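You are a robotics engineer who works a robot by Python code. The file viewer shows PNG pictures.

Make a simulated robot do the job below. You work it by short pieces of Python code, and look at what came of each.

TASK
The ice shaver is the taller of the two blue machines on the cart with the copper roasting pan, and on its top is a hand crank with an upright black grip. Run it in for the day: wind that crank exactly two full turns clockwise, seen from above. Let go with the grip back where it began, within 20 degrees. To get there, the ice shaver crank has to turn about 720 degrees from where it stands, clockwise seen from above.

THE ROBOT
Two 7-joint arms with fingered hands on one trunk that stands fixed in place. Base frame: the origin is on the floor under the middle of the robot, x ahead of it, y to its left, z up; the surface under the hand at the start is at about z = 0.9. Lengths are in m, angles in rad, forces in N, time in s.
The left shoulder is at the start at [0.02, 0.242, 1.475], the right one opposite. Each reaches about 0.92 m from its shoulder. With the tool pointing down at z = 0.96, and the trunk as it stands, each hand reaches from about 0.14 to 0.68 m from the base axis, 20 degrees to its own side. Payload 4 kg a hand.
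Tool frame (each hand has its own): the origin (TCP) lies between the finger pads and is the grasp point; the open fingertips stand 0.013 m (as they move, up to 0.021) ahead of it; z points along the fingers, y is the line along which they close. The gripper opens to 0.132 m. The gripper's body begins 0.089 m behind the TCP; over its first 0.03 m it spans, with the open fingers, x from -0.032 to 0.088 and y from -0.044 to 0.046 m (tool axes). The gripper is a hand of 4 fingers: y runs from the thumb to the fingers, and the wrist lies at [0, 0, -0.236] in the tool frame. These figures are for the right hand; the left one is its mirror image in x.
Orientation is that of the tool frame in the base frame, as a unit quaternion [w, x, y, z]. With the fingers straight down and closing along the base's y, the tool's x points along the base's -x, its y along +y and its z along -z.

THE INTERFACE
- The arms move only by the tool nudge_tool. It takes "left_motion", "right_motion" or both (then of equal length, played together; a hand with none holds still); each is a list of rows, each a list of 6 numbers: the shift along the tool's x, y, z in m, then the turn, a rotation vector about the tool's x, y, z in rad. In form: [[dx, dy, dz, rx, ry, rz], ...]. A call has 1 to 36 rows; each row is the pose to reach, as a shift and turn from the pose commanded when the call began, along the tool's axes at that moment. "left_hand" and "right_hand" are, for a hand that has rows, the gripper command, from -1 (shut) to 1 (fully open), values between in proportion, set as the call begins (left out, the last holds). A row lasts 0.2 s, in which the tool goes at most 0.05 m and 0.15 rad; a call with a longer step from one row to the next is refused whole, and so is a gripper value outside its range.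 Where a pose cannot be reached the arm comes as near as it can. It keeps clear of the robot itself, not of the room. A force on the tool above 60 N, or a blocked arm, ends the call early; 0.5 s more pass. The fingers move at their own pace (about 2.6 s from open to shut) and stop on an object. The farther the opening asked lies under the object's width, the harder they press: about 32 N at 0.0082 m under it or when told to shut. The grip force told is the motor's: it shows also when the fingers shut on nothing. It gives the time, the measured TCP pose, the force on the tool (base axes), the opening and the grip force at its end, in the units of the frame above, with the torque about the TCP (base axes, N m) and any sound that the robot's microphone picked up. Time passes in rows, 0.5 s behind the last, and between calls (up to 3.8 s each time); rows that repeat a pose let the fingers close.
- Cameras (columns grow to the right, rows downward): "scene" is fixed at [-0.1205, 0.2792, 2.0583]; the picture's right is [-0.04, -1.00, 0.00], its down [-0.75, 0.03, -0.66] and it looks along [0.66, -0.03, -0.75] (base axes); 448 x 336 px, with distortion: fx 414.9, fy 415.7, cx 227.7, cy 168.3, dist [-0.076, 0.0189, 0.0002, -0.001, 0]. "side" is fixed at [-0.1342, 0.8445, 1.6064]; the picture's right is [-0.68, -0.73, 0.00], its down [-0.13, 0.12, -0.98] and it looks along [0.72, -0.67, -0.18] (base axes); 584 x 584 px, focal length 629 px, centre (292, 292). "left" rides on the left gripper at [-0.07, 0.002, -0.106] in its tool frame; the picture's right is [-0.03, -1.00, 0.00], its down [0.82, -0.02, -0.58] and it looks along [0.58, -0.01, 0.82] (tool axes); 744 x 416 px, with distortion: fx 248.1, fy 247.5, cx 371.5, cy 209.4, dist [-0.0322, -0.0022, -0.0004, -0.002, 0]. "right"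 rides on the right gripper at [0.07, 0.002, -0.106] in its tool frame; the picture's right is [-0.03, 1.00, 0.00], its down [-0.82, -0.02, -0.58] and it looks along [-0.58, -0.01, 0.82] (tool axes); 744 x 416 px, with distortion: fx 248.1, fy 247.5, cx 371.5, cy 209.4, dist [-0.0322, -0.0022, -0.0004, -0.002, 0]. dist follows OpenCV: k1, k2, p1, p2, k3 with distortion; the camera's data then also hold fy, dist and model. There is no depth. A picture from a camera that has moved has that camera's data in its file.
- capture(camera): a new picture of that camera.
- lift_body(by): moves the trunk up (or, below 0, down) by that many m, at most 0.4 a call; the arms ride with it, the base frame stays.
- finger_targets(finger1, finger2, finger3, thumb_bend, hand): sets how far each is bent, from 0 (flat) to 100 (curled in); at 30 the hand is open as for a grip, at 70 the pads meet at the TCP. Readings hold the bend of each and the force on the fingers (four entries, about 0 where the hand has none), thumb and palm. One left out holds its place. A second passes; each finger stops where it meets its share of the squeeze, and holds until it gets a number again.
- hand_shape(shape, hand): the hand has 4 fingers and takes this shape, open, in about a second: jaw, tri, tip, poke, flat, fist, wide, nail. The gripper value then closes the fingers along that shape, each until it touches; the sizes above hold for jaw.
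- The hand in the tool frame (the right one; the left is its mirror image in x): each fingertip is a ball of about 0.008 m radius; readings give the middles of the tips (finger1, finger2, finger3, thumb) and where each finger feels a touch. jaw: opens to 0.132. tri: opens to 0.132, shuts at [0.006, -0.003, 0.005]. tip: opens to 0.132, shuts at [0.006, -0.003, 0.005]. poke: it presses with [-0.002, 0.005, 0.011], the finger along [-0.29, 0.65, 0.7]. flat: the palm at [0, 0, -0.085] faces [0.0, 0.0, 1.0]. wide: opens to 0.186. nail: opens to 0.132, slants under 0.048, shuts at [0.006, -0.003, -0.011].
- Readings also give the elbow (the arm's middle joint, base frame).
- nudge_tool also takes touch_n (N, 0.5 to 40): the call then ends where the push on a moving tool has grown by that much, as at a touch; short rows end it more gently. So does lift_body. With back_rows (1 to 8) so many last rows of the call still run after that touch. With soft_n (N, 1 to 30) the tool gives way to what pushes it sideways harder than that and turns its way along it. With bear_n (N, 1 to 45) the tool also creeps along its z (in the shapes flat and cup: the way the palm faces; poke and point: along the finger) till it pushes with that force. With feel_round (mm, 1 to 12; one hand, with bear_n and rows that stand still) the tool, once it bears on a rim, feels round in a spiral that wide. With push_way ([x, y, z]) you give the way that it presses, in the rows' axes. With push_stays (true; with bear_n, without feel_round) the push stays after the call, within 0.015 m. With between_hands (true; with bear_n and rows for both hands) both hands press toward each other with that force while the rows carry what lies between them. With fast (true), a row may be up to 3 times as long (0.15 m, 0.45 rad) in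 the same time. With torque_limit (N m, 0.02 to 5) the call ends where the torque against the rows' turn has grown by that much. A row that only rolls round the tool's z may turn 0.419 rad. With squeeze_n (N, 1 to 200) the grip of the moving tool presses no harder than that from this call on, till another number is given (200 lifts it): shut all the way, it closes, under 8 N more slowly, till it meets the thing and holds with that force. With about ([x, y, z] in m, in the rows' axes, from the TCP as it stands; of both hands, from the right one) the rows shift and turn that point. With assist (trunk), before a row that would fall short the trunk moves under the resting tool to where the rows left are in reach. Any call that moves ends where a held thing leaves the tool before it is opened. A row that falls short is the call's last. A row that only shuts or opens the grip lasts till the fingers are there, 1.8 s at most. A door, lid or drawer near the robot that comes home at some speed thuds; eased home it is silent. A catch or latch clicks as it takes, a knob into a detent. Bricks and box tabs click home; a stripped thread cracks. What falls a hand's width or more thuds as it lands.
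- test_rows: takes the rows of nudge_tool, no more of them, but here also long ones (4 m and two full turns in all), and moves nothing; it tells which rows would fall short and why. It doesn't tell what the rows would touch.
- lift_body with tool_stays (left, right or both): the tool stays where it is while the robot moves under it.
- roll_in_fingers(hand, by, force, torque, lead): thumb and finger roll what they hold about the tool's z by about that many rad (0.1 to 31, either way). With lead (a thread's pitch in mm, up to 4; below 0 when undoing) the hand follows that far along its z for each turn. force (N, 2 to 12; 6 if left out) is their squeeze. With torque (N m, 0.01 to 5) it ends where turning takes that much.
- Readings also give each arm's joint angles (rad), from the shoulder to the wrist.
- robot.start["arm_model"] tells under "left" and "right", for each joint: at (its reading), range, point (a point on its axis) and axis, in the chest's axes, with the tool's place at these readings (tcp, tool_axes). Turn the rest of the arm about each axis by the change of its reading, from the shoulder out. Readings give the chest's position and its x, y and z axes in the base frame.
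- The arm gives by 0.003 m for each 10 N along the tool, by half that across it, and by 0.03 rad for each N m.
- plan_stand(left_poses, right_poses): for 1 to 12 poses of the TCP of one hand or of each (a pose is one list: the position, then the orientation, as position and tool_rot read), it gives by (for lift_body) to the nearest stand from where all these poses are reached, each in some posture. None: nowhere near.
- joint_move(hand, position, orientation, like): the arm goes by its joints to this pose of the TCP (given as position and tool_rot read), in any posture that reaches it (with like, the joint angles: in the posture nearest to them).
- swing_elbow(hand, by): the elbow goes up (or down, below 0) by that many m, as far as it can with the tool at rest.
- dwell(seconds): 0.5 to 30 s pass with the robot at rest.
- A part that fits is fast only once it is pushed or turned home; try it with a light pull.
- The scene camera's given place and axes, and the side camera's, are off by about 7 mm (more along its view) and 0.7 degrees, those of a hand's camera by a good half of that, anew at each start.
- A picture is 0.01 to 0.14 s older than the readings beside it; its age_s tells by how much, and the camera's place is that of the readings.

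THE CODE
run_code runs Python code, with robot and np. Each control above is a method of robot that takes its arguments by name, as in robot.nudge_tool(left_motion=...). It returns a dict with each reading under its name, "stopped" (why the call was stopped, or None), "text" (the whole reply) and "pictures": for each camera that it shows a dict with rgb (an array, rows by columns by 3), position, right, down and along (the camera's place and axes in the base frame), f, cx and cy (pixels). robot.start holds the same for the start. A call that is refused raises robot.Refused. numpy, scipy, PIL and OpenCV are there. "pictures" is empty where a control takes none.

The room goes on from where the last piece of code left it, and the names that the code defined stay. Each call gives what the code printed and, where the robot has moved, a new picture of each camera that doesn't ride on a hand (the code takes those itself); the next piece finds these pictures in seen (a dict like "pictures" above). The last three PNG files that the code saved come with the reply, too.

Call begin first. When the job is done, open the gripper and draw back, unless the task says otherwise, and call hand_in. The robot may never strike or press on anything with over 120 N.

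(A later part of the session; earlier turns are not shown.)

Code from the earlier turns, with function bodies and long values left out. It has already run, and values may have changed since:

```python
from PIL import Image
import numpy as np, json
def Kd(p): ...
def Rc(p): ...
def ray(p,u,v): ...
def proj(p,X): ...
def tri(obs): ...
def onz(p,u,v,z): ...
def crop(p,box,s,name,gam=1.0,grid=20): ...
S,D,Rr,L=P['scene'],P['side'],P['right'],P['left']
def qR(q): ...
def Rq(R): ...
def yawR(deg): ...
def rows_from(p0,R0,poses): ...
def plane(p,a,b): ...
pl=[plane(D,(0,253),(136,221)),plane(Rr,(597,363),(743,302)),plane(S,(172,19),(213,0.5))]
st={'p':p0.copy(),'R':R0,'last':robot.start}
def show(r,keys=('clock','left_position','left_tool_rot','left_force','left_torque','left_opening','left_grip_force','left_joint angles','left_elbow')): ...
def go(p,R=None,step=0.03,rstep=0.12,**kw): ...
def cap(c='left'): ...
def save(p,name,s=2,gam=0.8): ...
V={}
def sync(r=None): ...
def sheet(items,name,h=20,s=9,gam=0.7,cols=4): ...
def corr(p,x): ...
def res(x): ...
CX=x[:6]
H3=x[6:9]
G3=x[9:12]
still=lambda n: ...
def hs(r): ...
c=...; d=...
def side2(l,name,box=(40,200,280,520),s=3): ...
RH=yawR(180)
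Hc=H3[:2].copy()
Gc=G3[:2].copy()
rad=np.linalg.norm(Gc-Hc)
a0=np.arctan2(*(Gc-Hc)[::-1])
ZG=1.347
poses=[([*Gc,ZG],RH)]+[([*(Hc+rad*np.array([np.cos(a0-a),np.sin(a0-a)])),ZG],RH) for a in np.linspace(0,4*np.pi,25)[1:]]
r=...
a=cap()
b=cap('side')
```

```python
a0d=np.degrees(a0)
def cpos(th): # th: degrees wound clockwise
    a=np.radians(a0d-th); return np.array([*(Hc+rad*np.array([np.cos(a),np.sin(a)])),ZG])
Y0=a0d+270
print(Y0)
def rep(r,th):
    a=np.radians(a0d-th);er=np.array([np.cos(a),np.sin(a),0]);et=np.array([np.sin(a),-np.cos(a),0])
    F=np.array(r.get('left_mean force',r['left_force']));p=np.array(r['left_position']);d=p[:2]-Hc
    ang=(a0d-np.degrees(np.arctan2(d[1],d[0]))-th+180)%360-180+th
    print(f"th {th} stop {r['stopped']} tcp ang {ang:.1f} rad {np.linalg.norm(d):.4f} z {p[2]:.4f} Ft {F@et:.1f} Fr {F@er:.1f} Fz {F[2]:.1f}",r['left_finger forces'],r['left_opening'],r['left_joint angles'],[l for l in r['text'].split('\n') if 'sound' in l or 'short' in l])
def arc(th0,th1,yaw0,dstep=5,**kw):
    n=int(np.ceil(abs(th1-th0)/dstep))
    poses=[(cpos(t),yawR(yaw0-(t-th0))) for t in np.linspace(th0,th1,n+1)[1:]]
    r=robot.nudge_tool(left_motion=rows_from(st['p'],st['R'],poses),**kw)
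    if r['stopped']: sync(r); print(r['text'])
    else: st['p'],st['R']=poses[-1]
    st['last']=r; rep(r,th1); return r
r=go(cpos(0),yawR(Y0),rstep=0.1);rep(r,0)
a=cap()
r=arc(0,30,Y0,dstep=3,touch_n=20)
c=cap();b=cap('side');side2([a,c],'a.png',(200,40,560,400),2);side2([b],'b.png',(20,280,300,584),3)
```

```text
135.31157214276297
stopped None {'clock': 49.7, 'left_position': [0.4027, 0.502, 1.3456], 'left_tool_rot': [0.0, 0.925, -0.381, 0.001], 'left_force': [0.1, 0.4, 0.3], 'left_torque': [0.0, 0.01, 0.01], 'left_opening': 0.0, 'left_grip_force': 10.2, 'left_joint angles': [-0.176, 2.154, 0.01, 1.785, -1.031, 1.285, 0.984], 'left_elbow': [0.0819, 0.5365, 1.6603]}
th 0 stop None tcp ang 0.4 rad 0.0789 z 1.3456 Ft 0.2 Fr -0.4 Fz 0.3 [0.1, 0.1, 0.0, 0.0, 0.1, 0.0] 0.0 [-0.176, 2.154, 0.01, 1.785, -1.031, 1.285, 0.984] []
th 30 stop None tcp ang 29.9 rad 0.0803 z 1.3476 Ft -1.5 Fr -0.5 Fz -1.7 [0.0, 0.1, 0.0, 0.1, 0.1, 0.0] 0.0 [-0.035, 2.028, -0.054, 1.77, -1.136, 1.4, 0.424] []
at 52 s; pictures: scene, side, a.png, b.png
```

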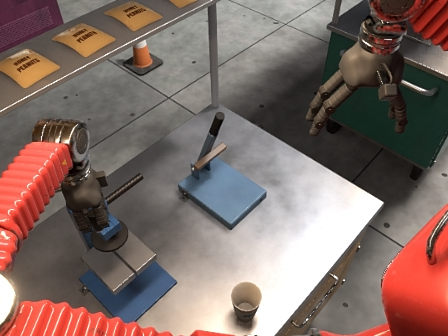

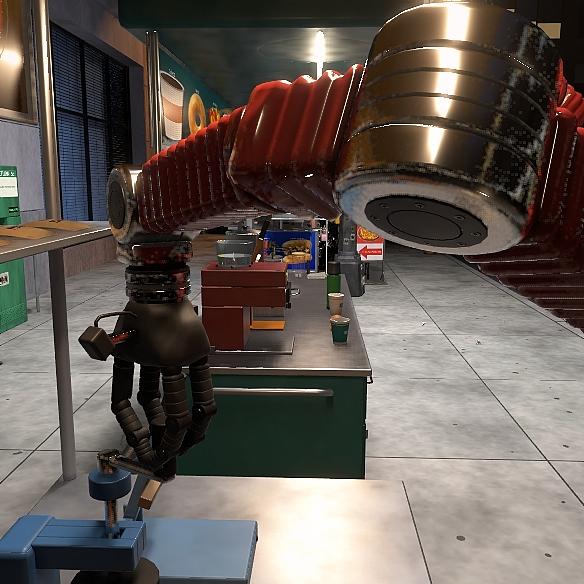

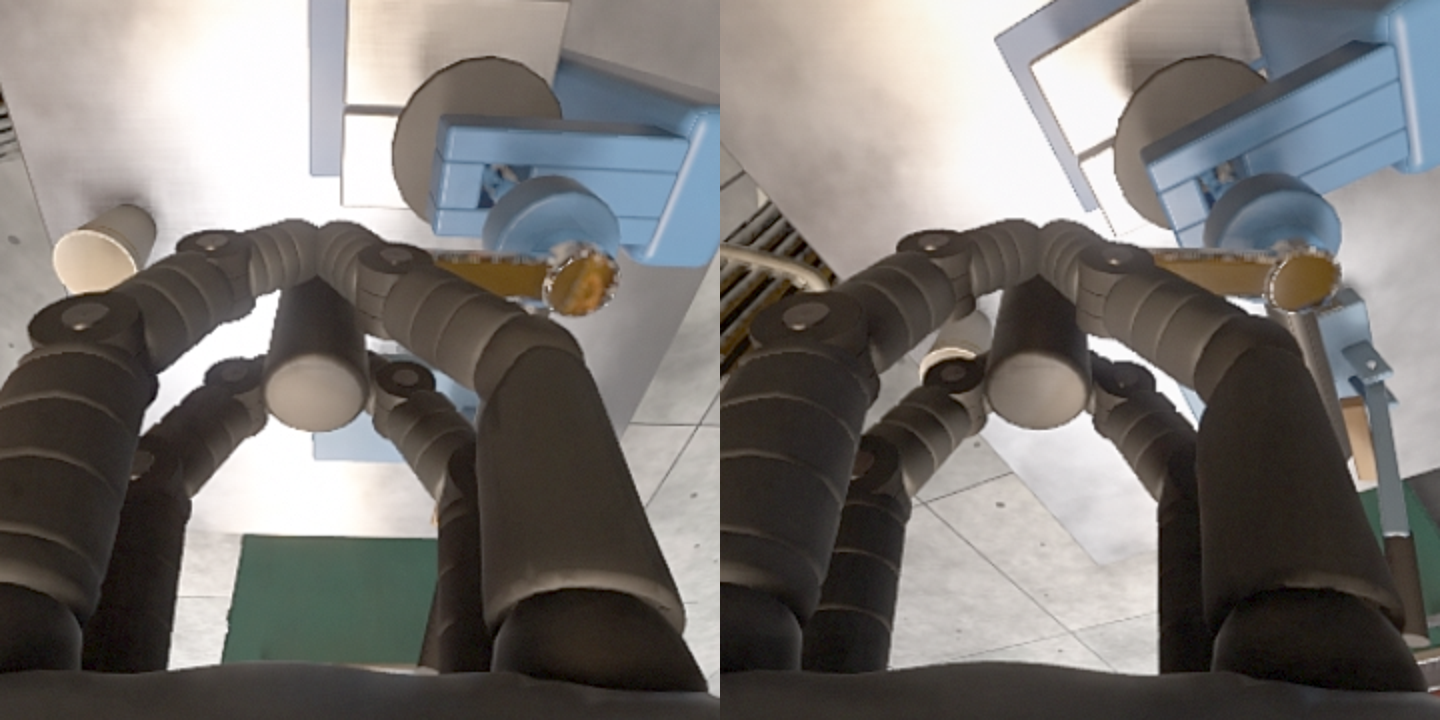

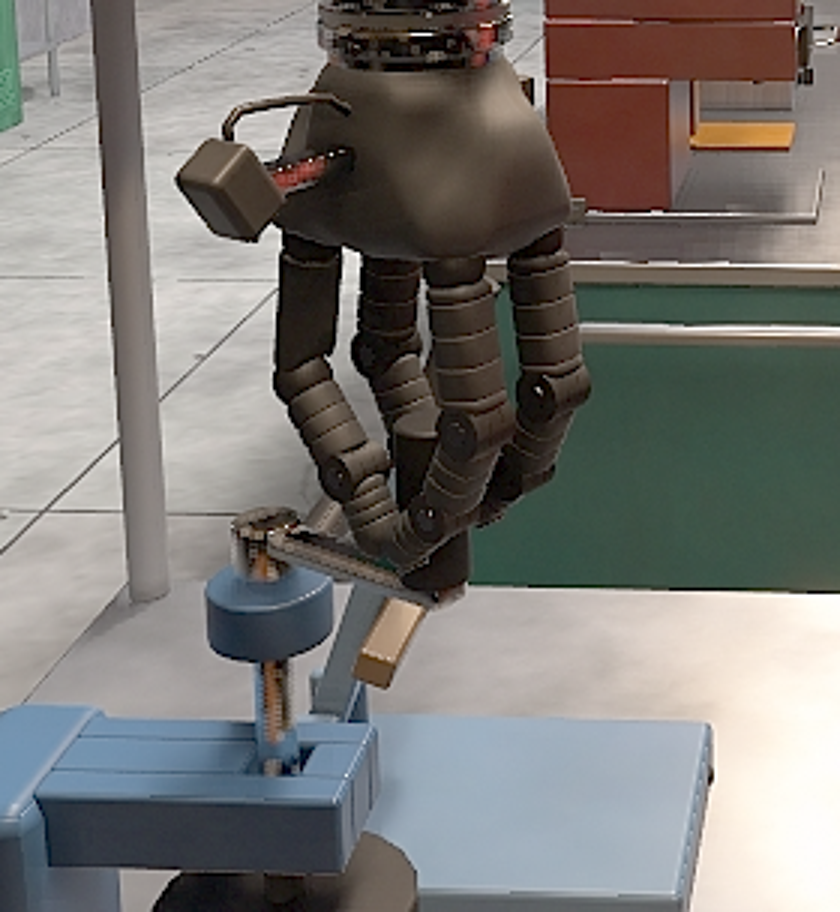

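```python
def strip(l,name,box=(220,40,560,340),s=1.4,cols=3):
    ims=[Image.fromarray((255*(p['rgb']/255.)**0.8).astype(np.uint8)).crop(box) for p in l]
    w,h=int(ims[0].width*s),int(ims[0].height*s);o=Image.new('RGB',(w*min(cols,len(l)),h*((len(l)+cols-1)//cols)))
    for k,im in enumerate(ims):o.paste(im.resize((w,h),Image.BICUBIC),((k%cols)*w,(k//cols)*h))
    o.save(name)
pics=[];sp=[];TH=30
for t in (80,130,180):
    r=arc(TH,t,Y0-TH,dstep=3.5,touch_n=20); pics.append(cap()); sp.append(cap('side'))
    print(r['left_elbow'])
    if r['stopped']: break
    TH=t
strip(pics,'a.png');strip(sp,'b.png',(0,200,260,584),1.8)
```

```text
th 80 stop None tcp ang 79.6 rad 0.0782 z 1.3460 Ft -1.9 Fr 1.1 Fz 1.1 [0.1, 0.0, 0.0, 0.0, 0.0, 0.0] 0.0 [-0.131, 1.93, 0.061, 1.55, -1.218, 1.508, -0.602] []
[0.0696, 0.5722, 1.5943]
th 130 stop None tcp ang 129.2 rad 0.0810 z 1.3469 Ft -0.9 Fr -0.0 Fz 0.2 [0.1, 0.0, 0.0, 0.0, 0.0, 0.1] 0.0 [-0.546, 2.039, 0.332, 1.215, -1.105, 1.477, -1.649] []
[0.1352, 0.5517, 1.6022]
th 180 stop None tcp ang 179.0 rad 0.0785 z 1.3462 Ft -1.8 Fr 1.8 Fz -0.2 [0.0, 0.1, 0.1, 0.0, 0.1, 0.1] 0.0 [-0.822, 2.182, 0.518, 1.014, -1.025, 1.466, -2.545] []
[0.197, 0.5227, 1.6002]
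at 63 s; pictures: scene, side, a.png, b.png
```

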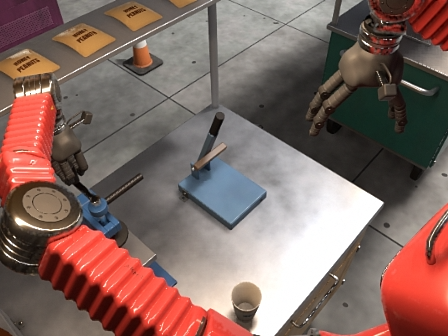

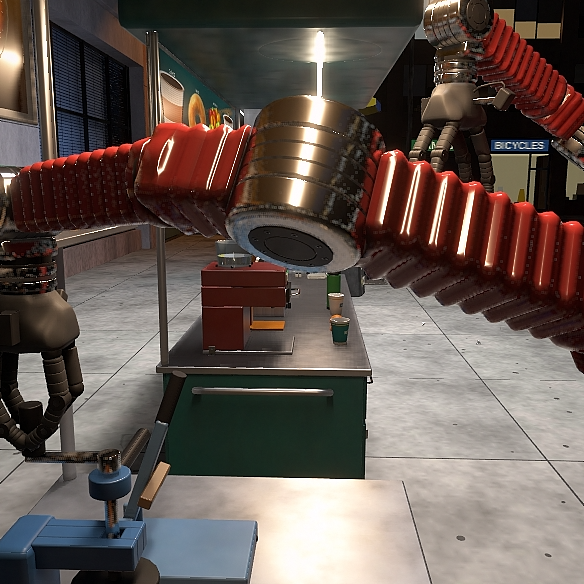

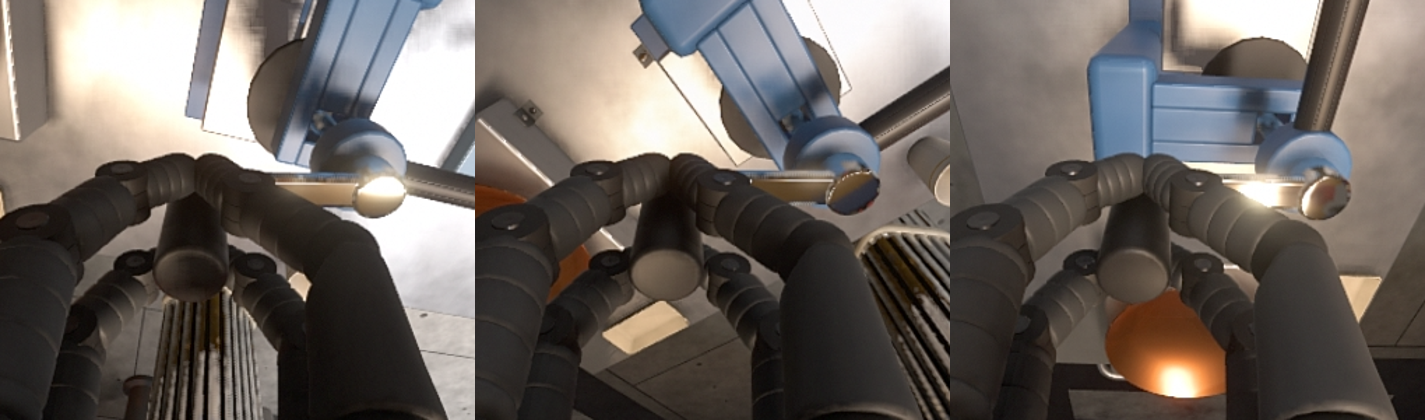

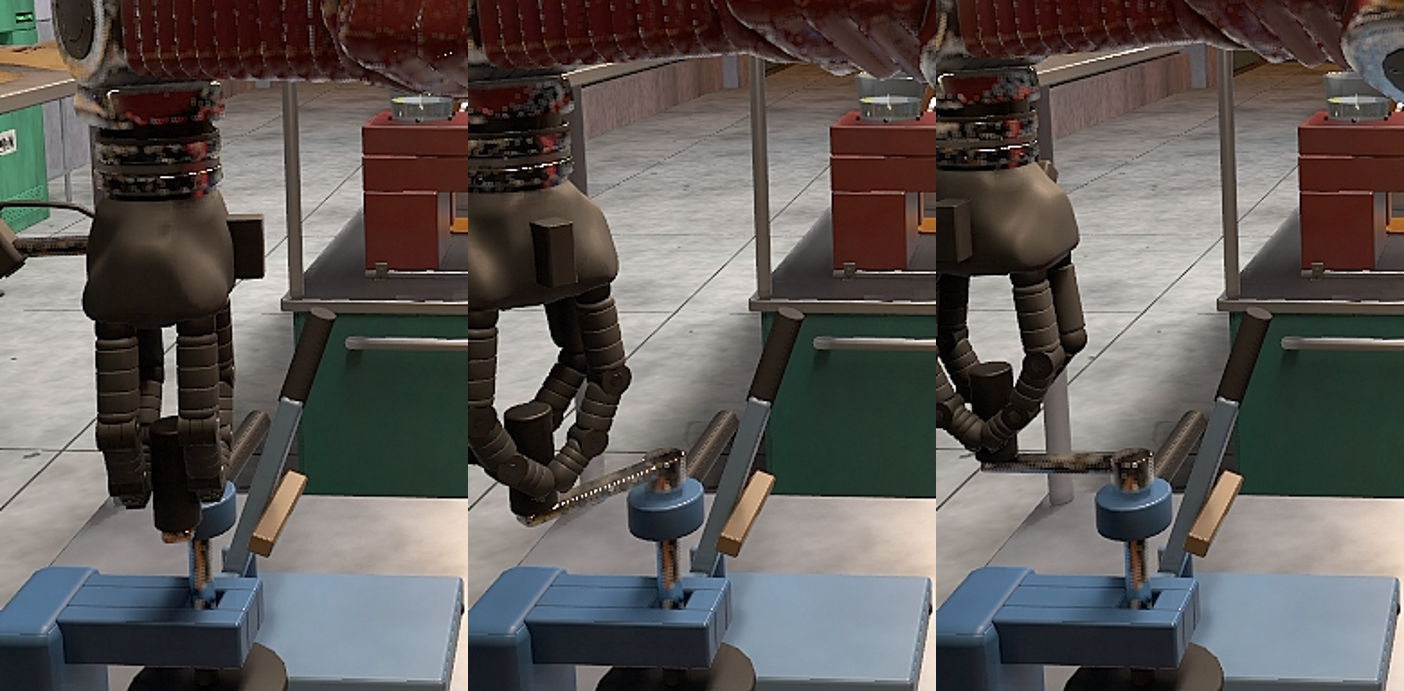

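```python
sc=seen['scene'];crop(sc,(0,0,240,140),6,'a.png',0.8)
print(onz(corr(V[0],CX),104,146,0.897),onz(corr(V[1],CX),87,162,0.897),onz(corr(V[2],CX),641,182,0.897),onz(corr(V[3],CX),311,299,0.897))
for n,d in pl:
    dd=np.cross(n,[0,0,1]);print(dd/np.linalg.norm(dd))
save(cap('right'),'b.png');save(cap(),'c.png')
```

```text
[0.20180887 1.33722722 0.897     ] [0.20003886 1.33338457 0.897     ] [1.28687348 0.28000395 0.897     ] [1.27614818 0.27436356 0.897     ]
[-0.70859058  0.70561986  0.        ]
[ 0.70291804 -0.71127086  0.        ]
[-0.66668709  0.74533772  0.        ]
at 66 s; pictures: a.png, b.png, c.png
```

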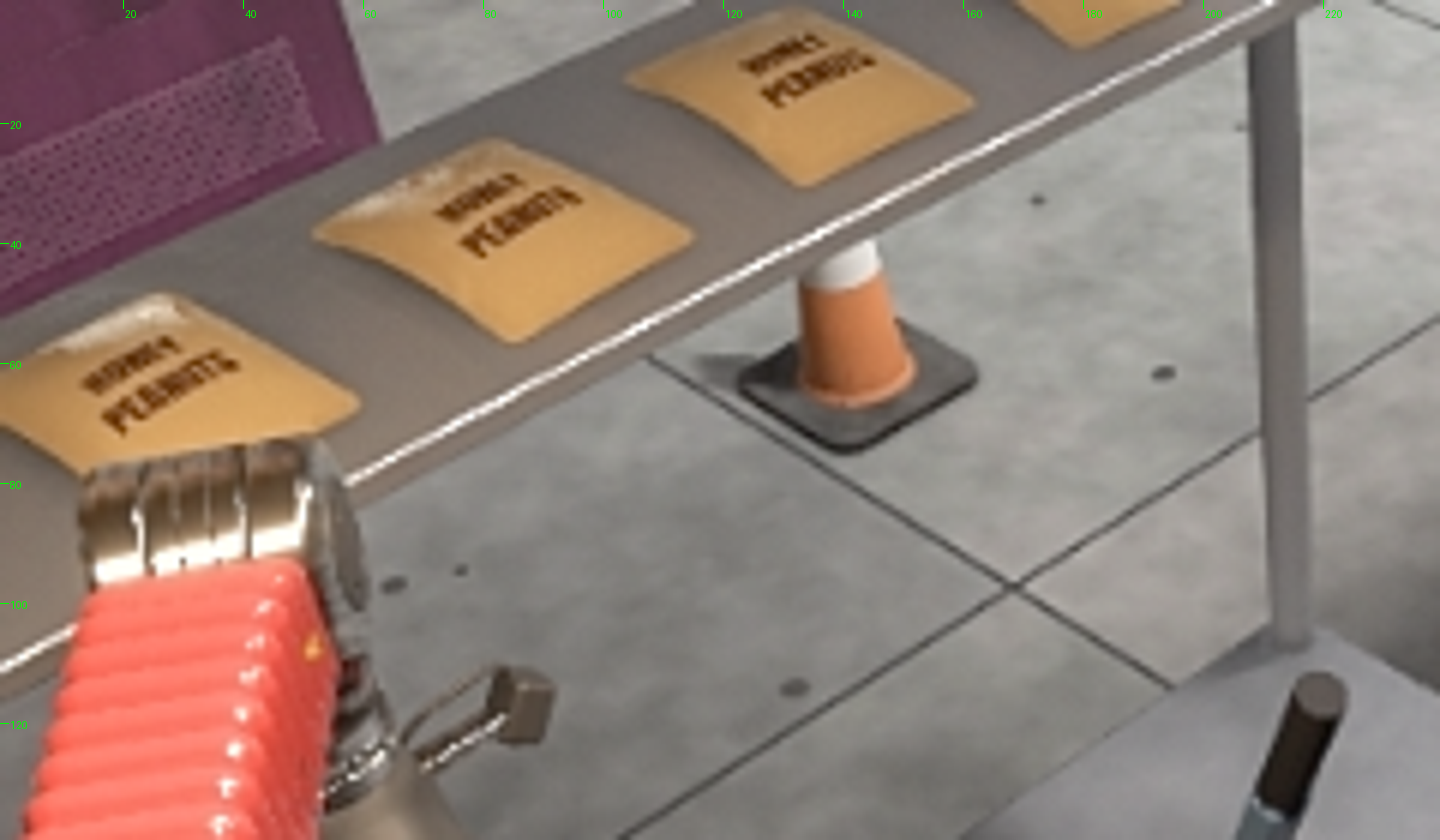

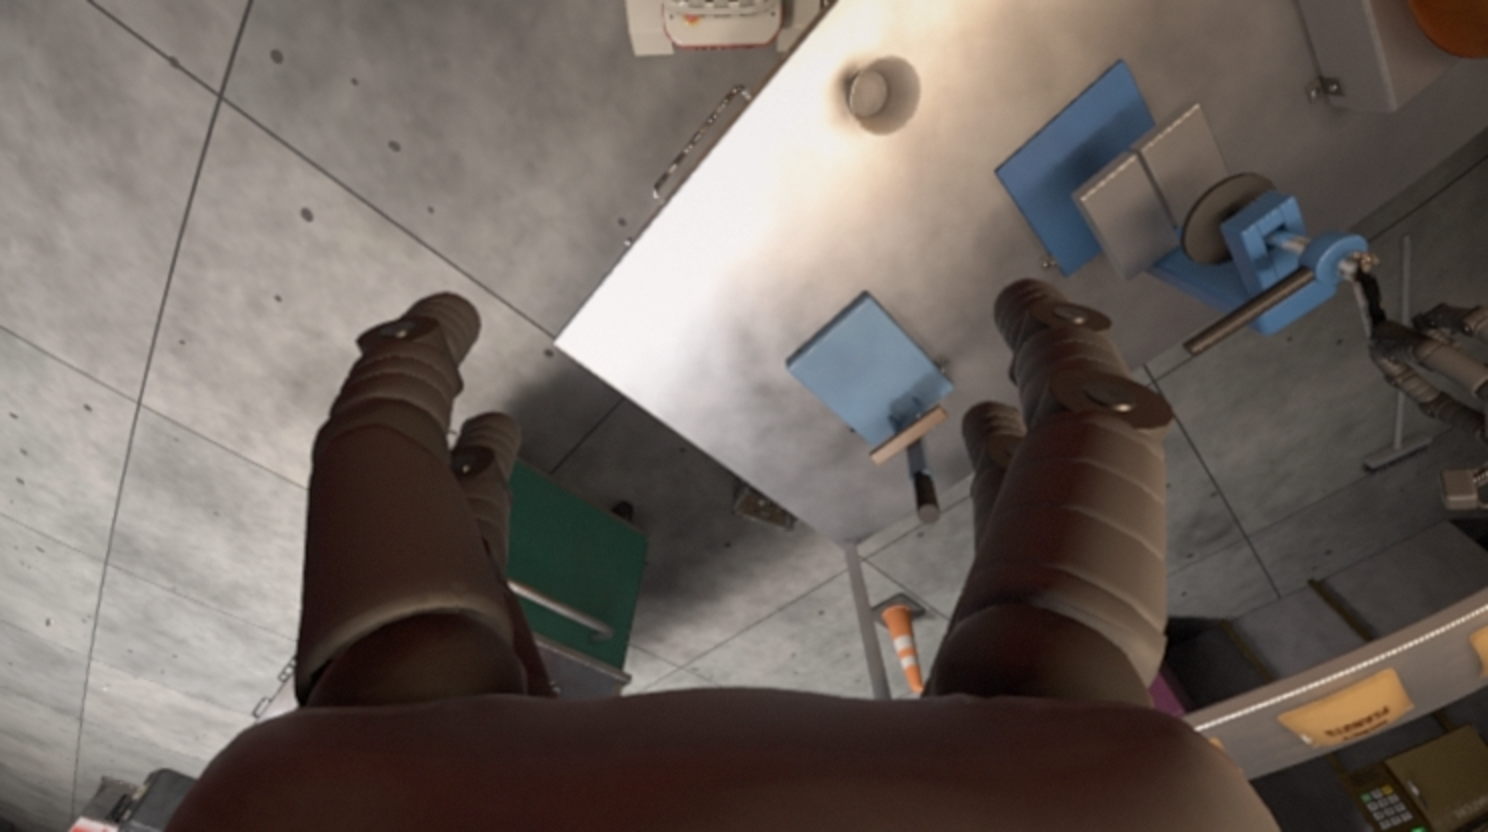

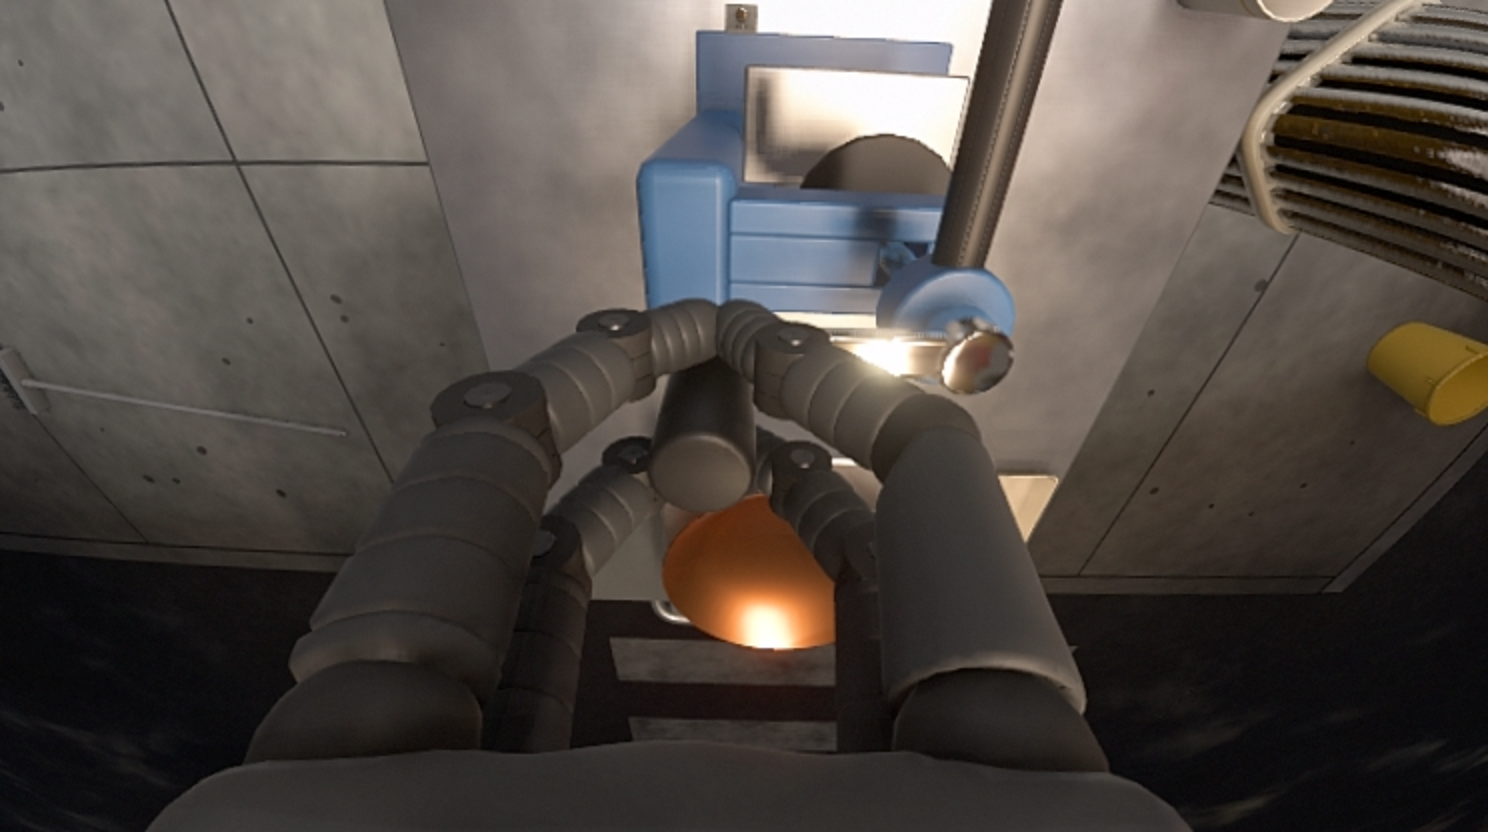

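```python
nn=np.array([0.704,0.710,0])
obs=[(sc,0,110.5),(sc,60,78.3),(sc,120,46),(sc,211,0),(D,0,253),(D,136,221),(Rr,597,363),(Rr,743,302)]
A=[];b=[]
for p,u,v in obs:
    o,w=ray(p,u,v);o2=np.array([o@nn,o[2]]);w2=np.array([w@nn,w[2]]);w2/=np.linalg.norm(w2);m=np.array([-w2[1],w2[0]]);A.append(m);b.append(m@o2)
s_,*_=np.linalg.lstsq(np.array(A),np.array(b),rcond=None);print(s_,np.array(A)@s_-b, 'clear from grip',s_[0]-cpos(180)@nn)
```

```text
[0.88845593 1.51389206] [ 0.0006084   0.00038018 -0.00137884 -0.00073096 -0.0030669  -0.00277768
  0.0037875   0.0031108 ] clear from grip 0.09122099865455502
at 66 s; pictures: none, as the robot has not moved
```

```python
def arc2(th0,th1,y0,y1,dstep=3.5,test=False,**kw):
    n=int(np.ceil(max(abs(th1-th0)/dstep,abs(y1-y0)/6)))
    poses=[(cpos(th0+(th1-th0)*s),yawR(y0+(y1-y0)*s)) for s in np.arange(1,n+1)/n]
    rows=rows_from(st['p'],st['R'],poses)
    t=robot.test_rows(left_motion=rows)['text'].split('\n')[0]
    if test or 'every row' not in t: print(t); return None
    r=robot.nudge_tool(left_motion=rows,**kw)
    if r['stopped']: sync(r); print(r['text'])
    else: st['p'],st['R']=poses[-1]
    st['last']=r; rep(r,th1); return r
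pics=[];sp=[]
r=arc2(180,210,Y0-180,Y0-190,touch_n=15);pics.append(cap());sp.append(cap('side'))
if r and not r['stopped']:
    r=arc2(210,240,Y0-190,Y0-195,touch_n=15);pics.append(cap());sp.append(cap('side'))
strip(pics,'a.png',s=2);strip(sp,'b.png',(0,200,260,584),1.8)
```

```text
th 210 stop None tcp ang 209.6 rad 0.0780 z 1.3466 Ft -0.7 Fr 0.9 Fz 0.2 [0.0, 0.0, 0.0, 0.0, 0.1, 0.1] 0.0 [-0.862, 2.238, 0.557, 1.026, -1.002, 1.463, -2.653] []
th 240 stop None tcp ang 239.2 rad 0.0785 z 1.3460 Ft -1.7 Fr 0.1 Fz 0.2 [0.0, 0.0, 0.0, 0.0, 0.0, 0.0] 0.0 [-0.833, 2.229, 0.593, 1.168, -1.045, 1.442, -2.602] []
at 73 s; pictures: scene, side, a.png, b.png
```

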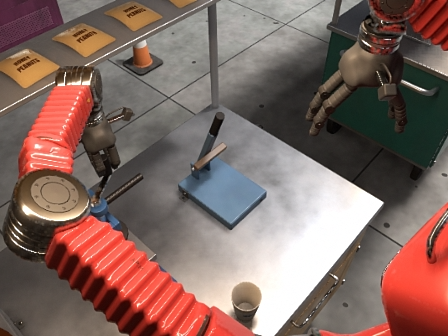

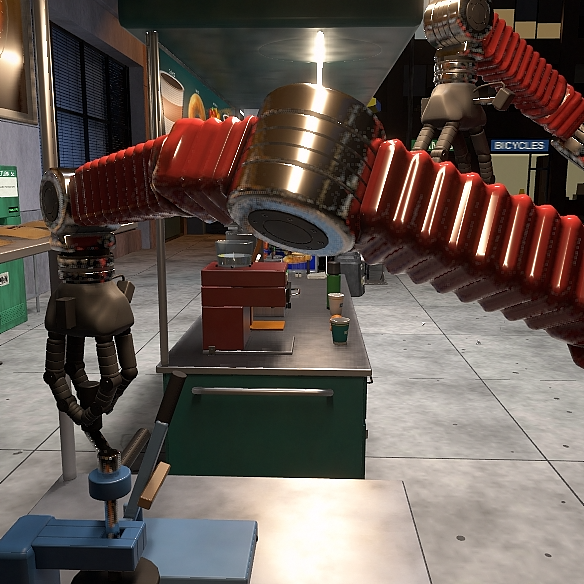

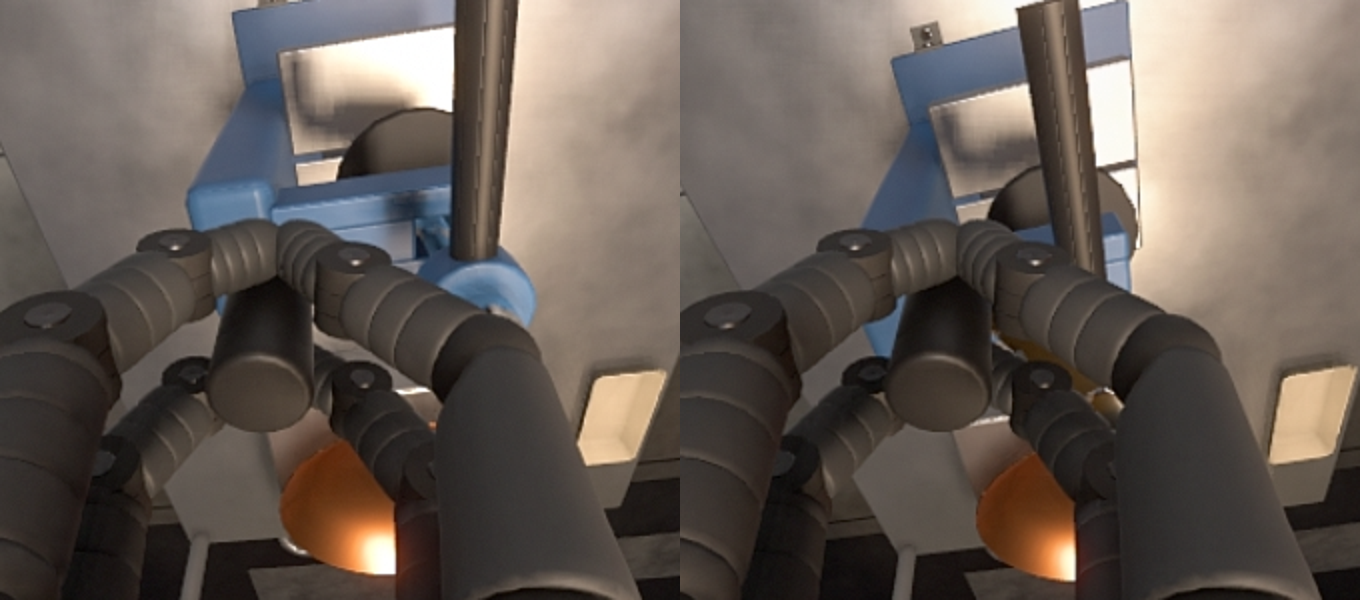

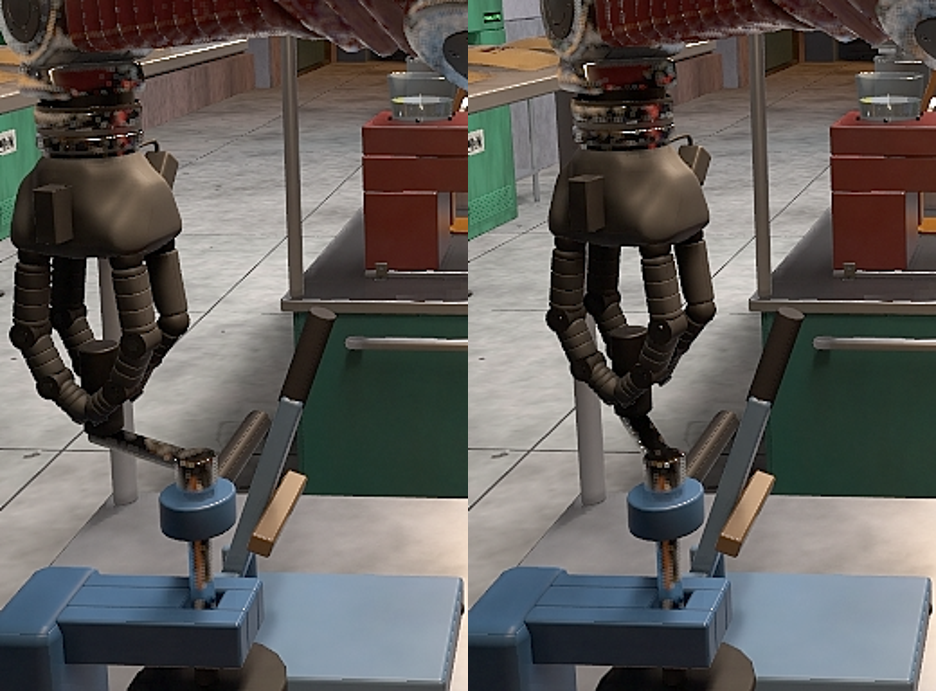

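```python
def grip(g):
    r=robot.nudge_tool(left_motion=still(2),left_hand=g);return r
rad=0.0795
grip(-0.72)
pics=[];sp=[]
r=arc2(240,240,Y0-195,Y0-60,touch_n=8)
assert r and not r['stopped']
pics.append(cap());sp.append(cap('side'))
r=grip(-1);rep(r,240)
TH=240
for t in (300,360):
    r=arc2(TH,t,Y0+180-TH,Y0+180-t,touch_n=15);pics.append(cap());sp.append(cap('side'))
    if not r or r['stopped']:break
    TH=t
strip(pics,'a.png');strip(sp,'b.png',(0,200,260,584),1.8)
```

```text
th 240 stop None tcp ang 239.9 rad 0.0797 z 1.3458 Ft 0.5 Fr -0.6 Fz -1.1 [0.0, 0.1, 0.2, 0.0, 0.1, 0.1] 0.0188 [-0.737, 2.384, 0.25, 1.155, -0.749, 1.304, -0.374] []
th 240 stop None tcp ang 239.3 rad 0.0804 z 1.3450 Ft -0.7 Fr -0.1 Fz 0.1 [0.0, 0.1, 0.0, 0.0, 0.0, 0.0] 0.0001 [-0.737, 2.384, 0.248, 1.155, -0.749, 1.302, -0.375] []
th 300 stop None tcp ang 300.9 rad 0.0792 z 1.3452 Ft -1.9 Fr -0.0 Fz -0.5 [0.1, 0.0, 0.0, 0.0, 0.1, 0.1] 0.0001 [-0.525, 2.232, 0.311, 1.562, -0.988, 1.299, -1.11] []
th 360 stop None tcp ang 359.8 rad 0.0802 z 1.3454 Ft -1.4 Fr -1.3 Fz 0.0 [0.0, 0.0, 0.0, 0.1, 0.0, 0.0] 0.0001 [-0.246, 1.93, 0.274, 1.792, -1.227, 1.506, -2.049] []
at 91 s; pictures: scene, side, a.png, b.png
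```

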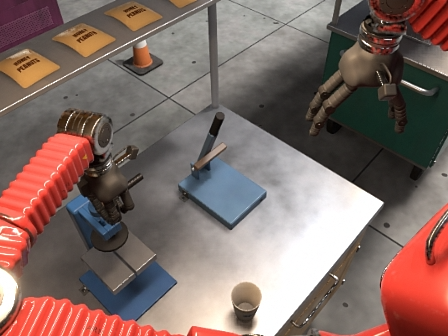

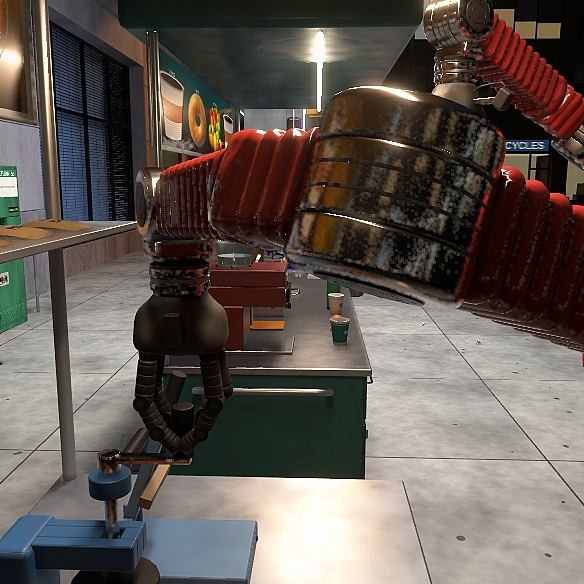

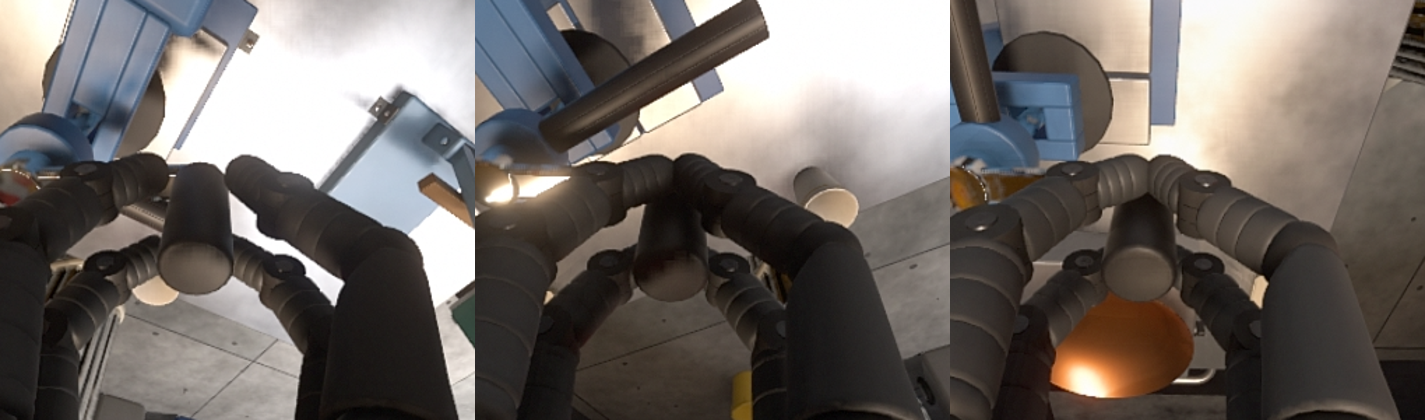

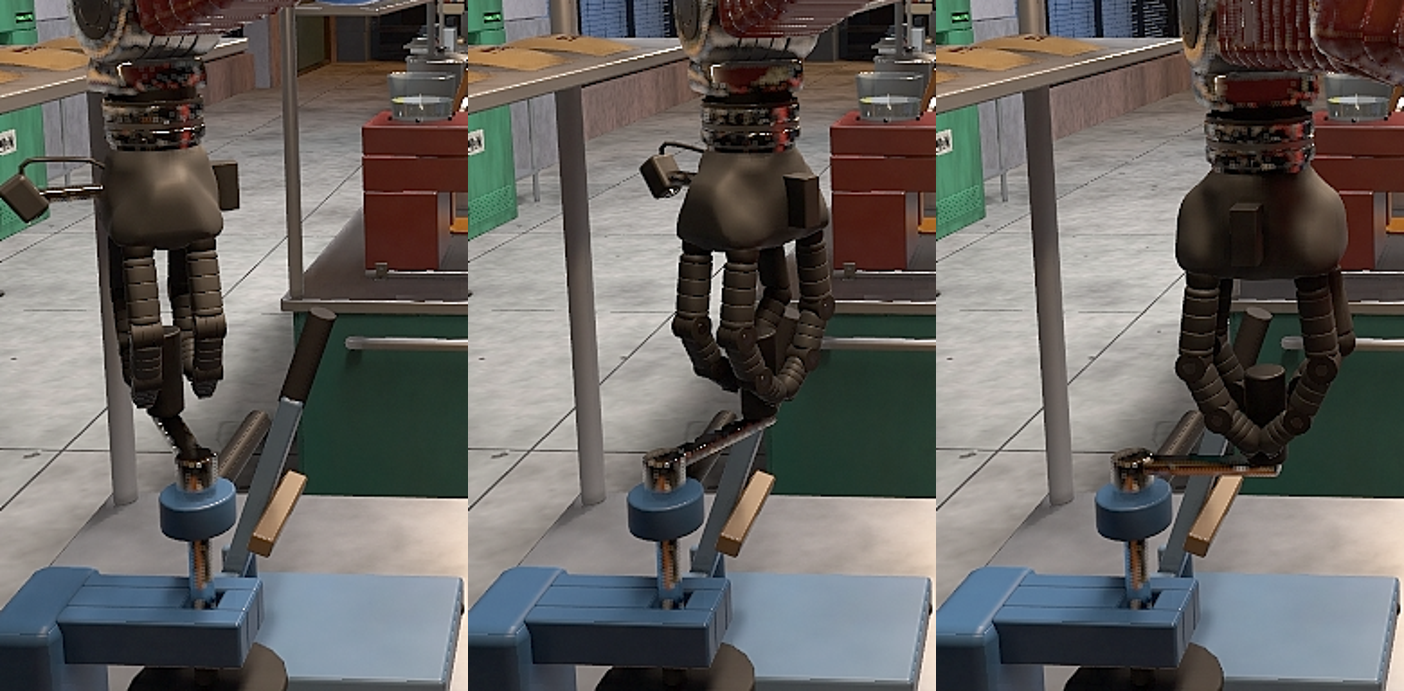

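```python
def ok(r): assert r and not r['stopped']; return r
pics=[];sp=[]
grip(-0.72)
ok(arc2(360,360,Y0-180,Y0-90,touch_n=8));ok(arc2(360,360,Y0-90,Y0,touch_n=8))
pics.append(cap());sp.append(cap('side'))
rep(grip(-1),360)
ok(arc2(360,450,Y0,Y0-90,touch_n=15));pics.append(cap());sp.append(cap('side'))
grip(-0.72)
ok(arc2(450,450,Y0-90,Y0,touch_n=8));ok(arc2(450,450,Y0,Y0+90,touch_n=8))
rep(grip(-1),450);pics.append(cap());sp.append(cap('side'))
strip(pics,'a.png');strip(sp,'b.png',(0,200,260,584),1.8)
```

```text
th 360 stop None tcp ang 360.1 rad 0.0803 z 1.3446 Ft -0.2 Fr -0.6 Fz -0.9 [0.0, 0.0, 0.0, 0.0, 0.1, 0.1] 0.0186 [-0.185, 2.051, 0.106, 1.794, -1.126, 1.379, -0.525] []
th 360 stop None tcp ang 359.6 rad 0.0784 z 1.3464 Ft 1.4 Fr -0.0 Fz 0.2 [0.1, 0.0, 0.0, 0.1, 0.1, 0.1] 0.0186 [-0.192, 2.288, -0.094, 1.791, -0.902, 1.169, 0.909] []
th 360 stop None tcp ang 359.7 rad 0.0783 z 1.3464 Ft -0.1 Fr -0.0 Fz -0.1 [0.0, 0.1, 0.1, 0.1, 0.0, 0.0] 0.0 [-0.192, 2.286, -0.093, 1.791, -0.902, 1.169, 0.906] []
th 450 stop None tcp ang 448.9 rad 0.0795 z 1.3467 Ft -2.0 Fr 0.2 Fz -0.1 [0.0, 0.0, 0.0, 0.1, 0.1, 0.0] 0.0 [-0.187, 1.988, 0.037, 1.491, -1.147, 1.452, -0.836] []
th 450 stop None tcp ang 450.9 rad 0.0787 z 1.3459 Ft -0.6 Fr 0.0 Fz 0.2 [0.0, 0.0, 0.0, 0.1, 0.0, 0.0] 0.0194 [-0.216, 2.166, -0.148, 1.48, -0.927, 1.286, 0.628] []
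th 450 stop None tcp ang 449.7 rad 0.0811 z 1.3463 Ft -0.1 Fr -0.2 Fz -0.4 [0.0, 0.1, 0.0, 0.1, 0.1, 0.0] 0.0194 [-0.269, 2.335, -0.304, 1.485, -0.695, 1.157, 2.065] []
th 450 stop None tcp ang 449.0 rad 0.0796 z 1.3466 Ft -0.4 Fr -0.4 Fz 0.1 [0.0, 0.0, 0.0, 0.0, 0.0, 0.0] 0.0001 [-0.271, 2.335, -0.304, 1.487, -0.695, 1.155, 2.065] []
at 116 s; pictures: scene, side, a.png, b.png
```

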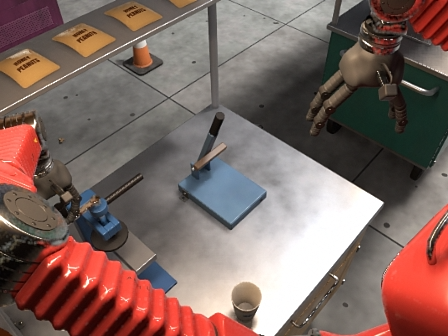

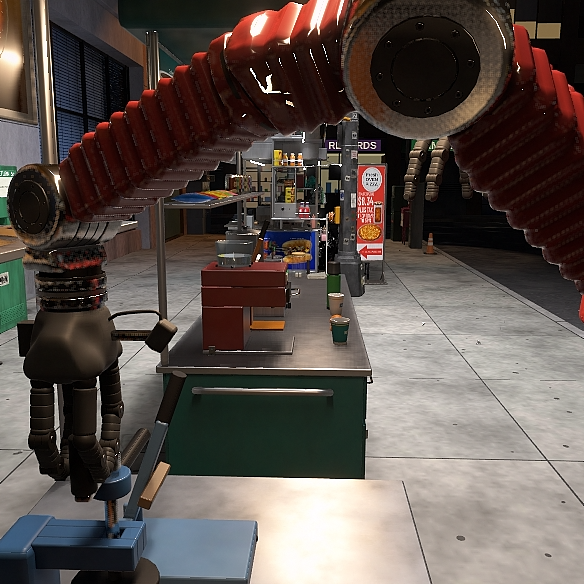

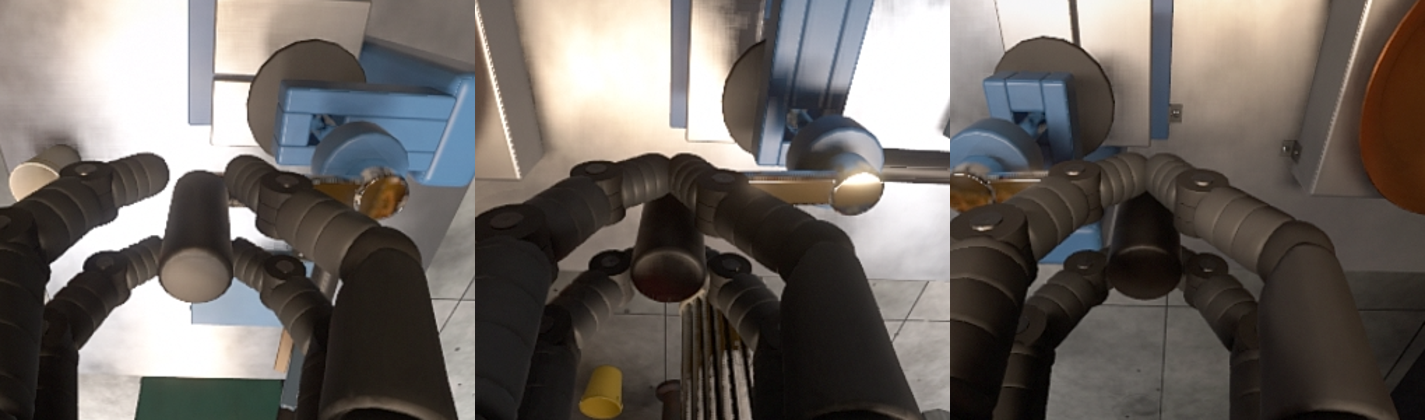

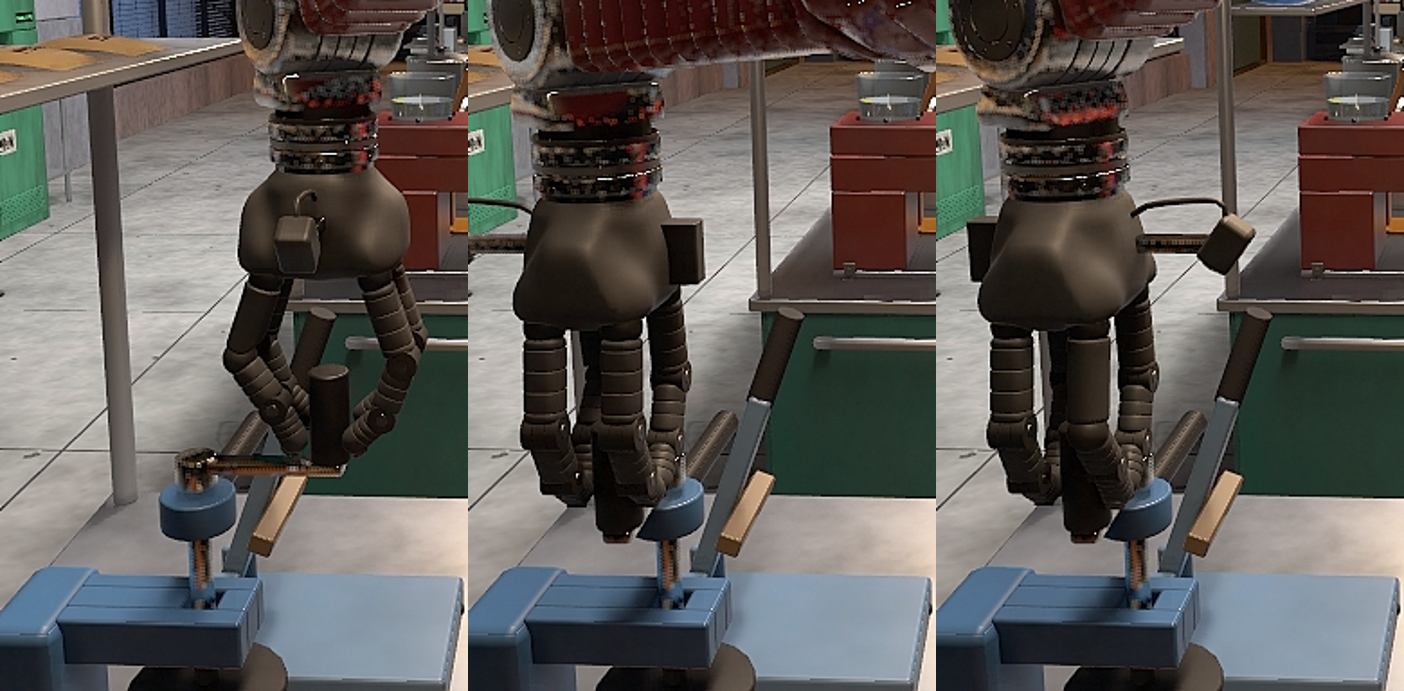

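```python
pics=[];sp=[];TH=450
for t in (495,540,585,630,675,720.5):
    ok(arc2(TH,t,Y0+540-TH,Y0+540-t,touch_n=15));pics.append(cap());sp.append(cap('side'));TH=t
strip(pics,'a.png',box=(190,40,530,340));strip(sp,'b.png',(0,300,260,584),1.8)
```

```text
th 495 stop None tcp ang 494.2 rad 0.0789 z 1.3457 Ft -1.9 Fr 0.6 Fz -0.2 [0.0, 0.1, 0.0, 0.0, 0.0, 0.0] 0.0001 [-0.524, 2.244, 0.002, 1.192, -0.784, 1.304, 1.276] []
th 540 stop None tcp ang 540.3 rad 0.0798 z 1.3458 Ft -1.8 Fr 1.1 Fz 0.1 [0.0, 0.0, 0.0, 0.1, 0.0, 0.0] 0.0001 [-0.766, 2.293, 0.251, 0.997, -0.792, 1.379, 0.517] []
th 585 stop None tcp ang 584.5 rad 0.0789 z 1.3471 Ft -1.0 Fr -0.2 Fz 0.8 [0.1, 0.0, 0.1, 0.0, 0.1, 0.0] 0.0001 [-0.805, 2.302, 0.417, 1.08, -0.894, 1.391, -0.105] []
th 630 stop None tcp ang 629.7 rad 0.0795 z 1.3473 Ft -1.8 Fr -0.1 Fz -0.6 [0.0, 0.0, 0.0, 0.0, 0.0, 0.0] 0.0001 [-0.703, 2.238, 0.476, 1.354, -1.009, 1.377, -0.665] []
th 675 stop None tcp ang 675.1 rad 0.0789 z 1.3447 Ft -2.3 Fr -0.8 Fz 1.4 [0.0, 0.0, 0.1, 0.1, 0.0, 0.0] 0.0001 [-0.555, 2.061, 0.504, 1.646, -1.168, 1.436, -1.262] []
th 720.5 stop None tcp ang 719.0 rad 0.0807 z 1.3470 Ft -0.8 Fr -1.0 Fz 0.2 [0.1, 0.1, 0.0, 0.0, 0.0, 0.0] 0.0001 [-0.38, 1.829, 0.499, 1.791, -1.312, 1.618, -2.016] []
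at 134 s; pictures: scene, side, a.png, b.png
```

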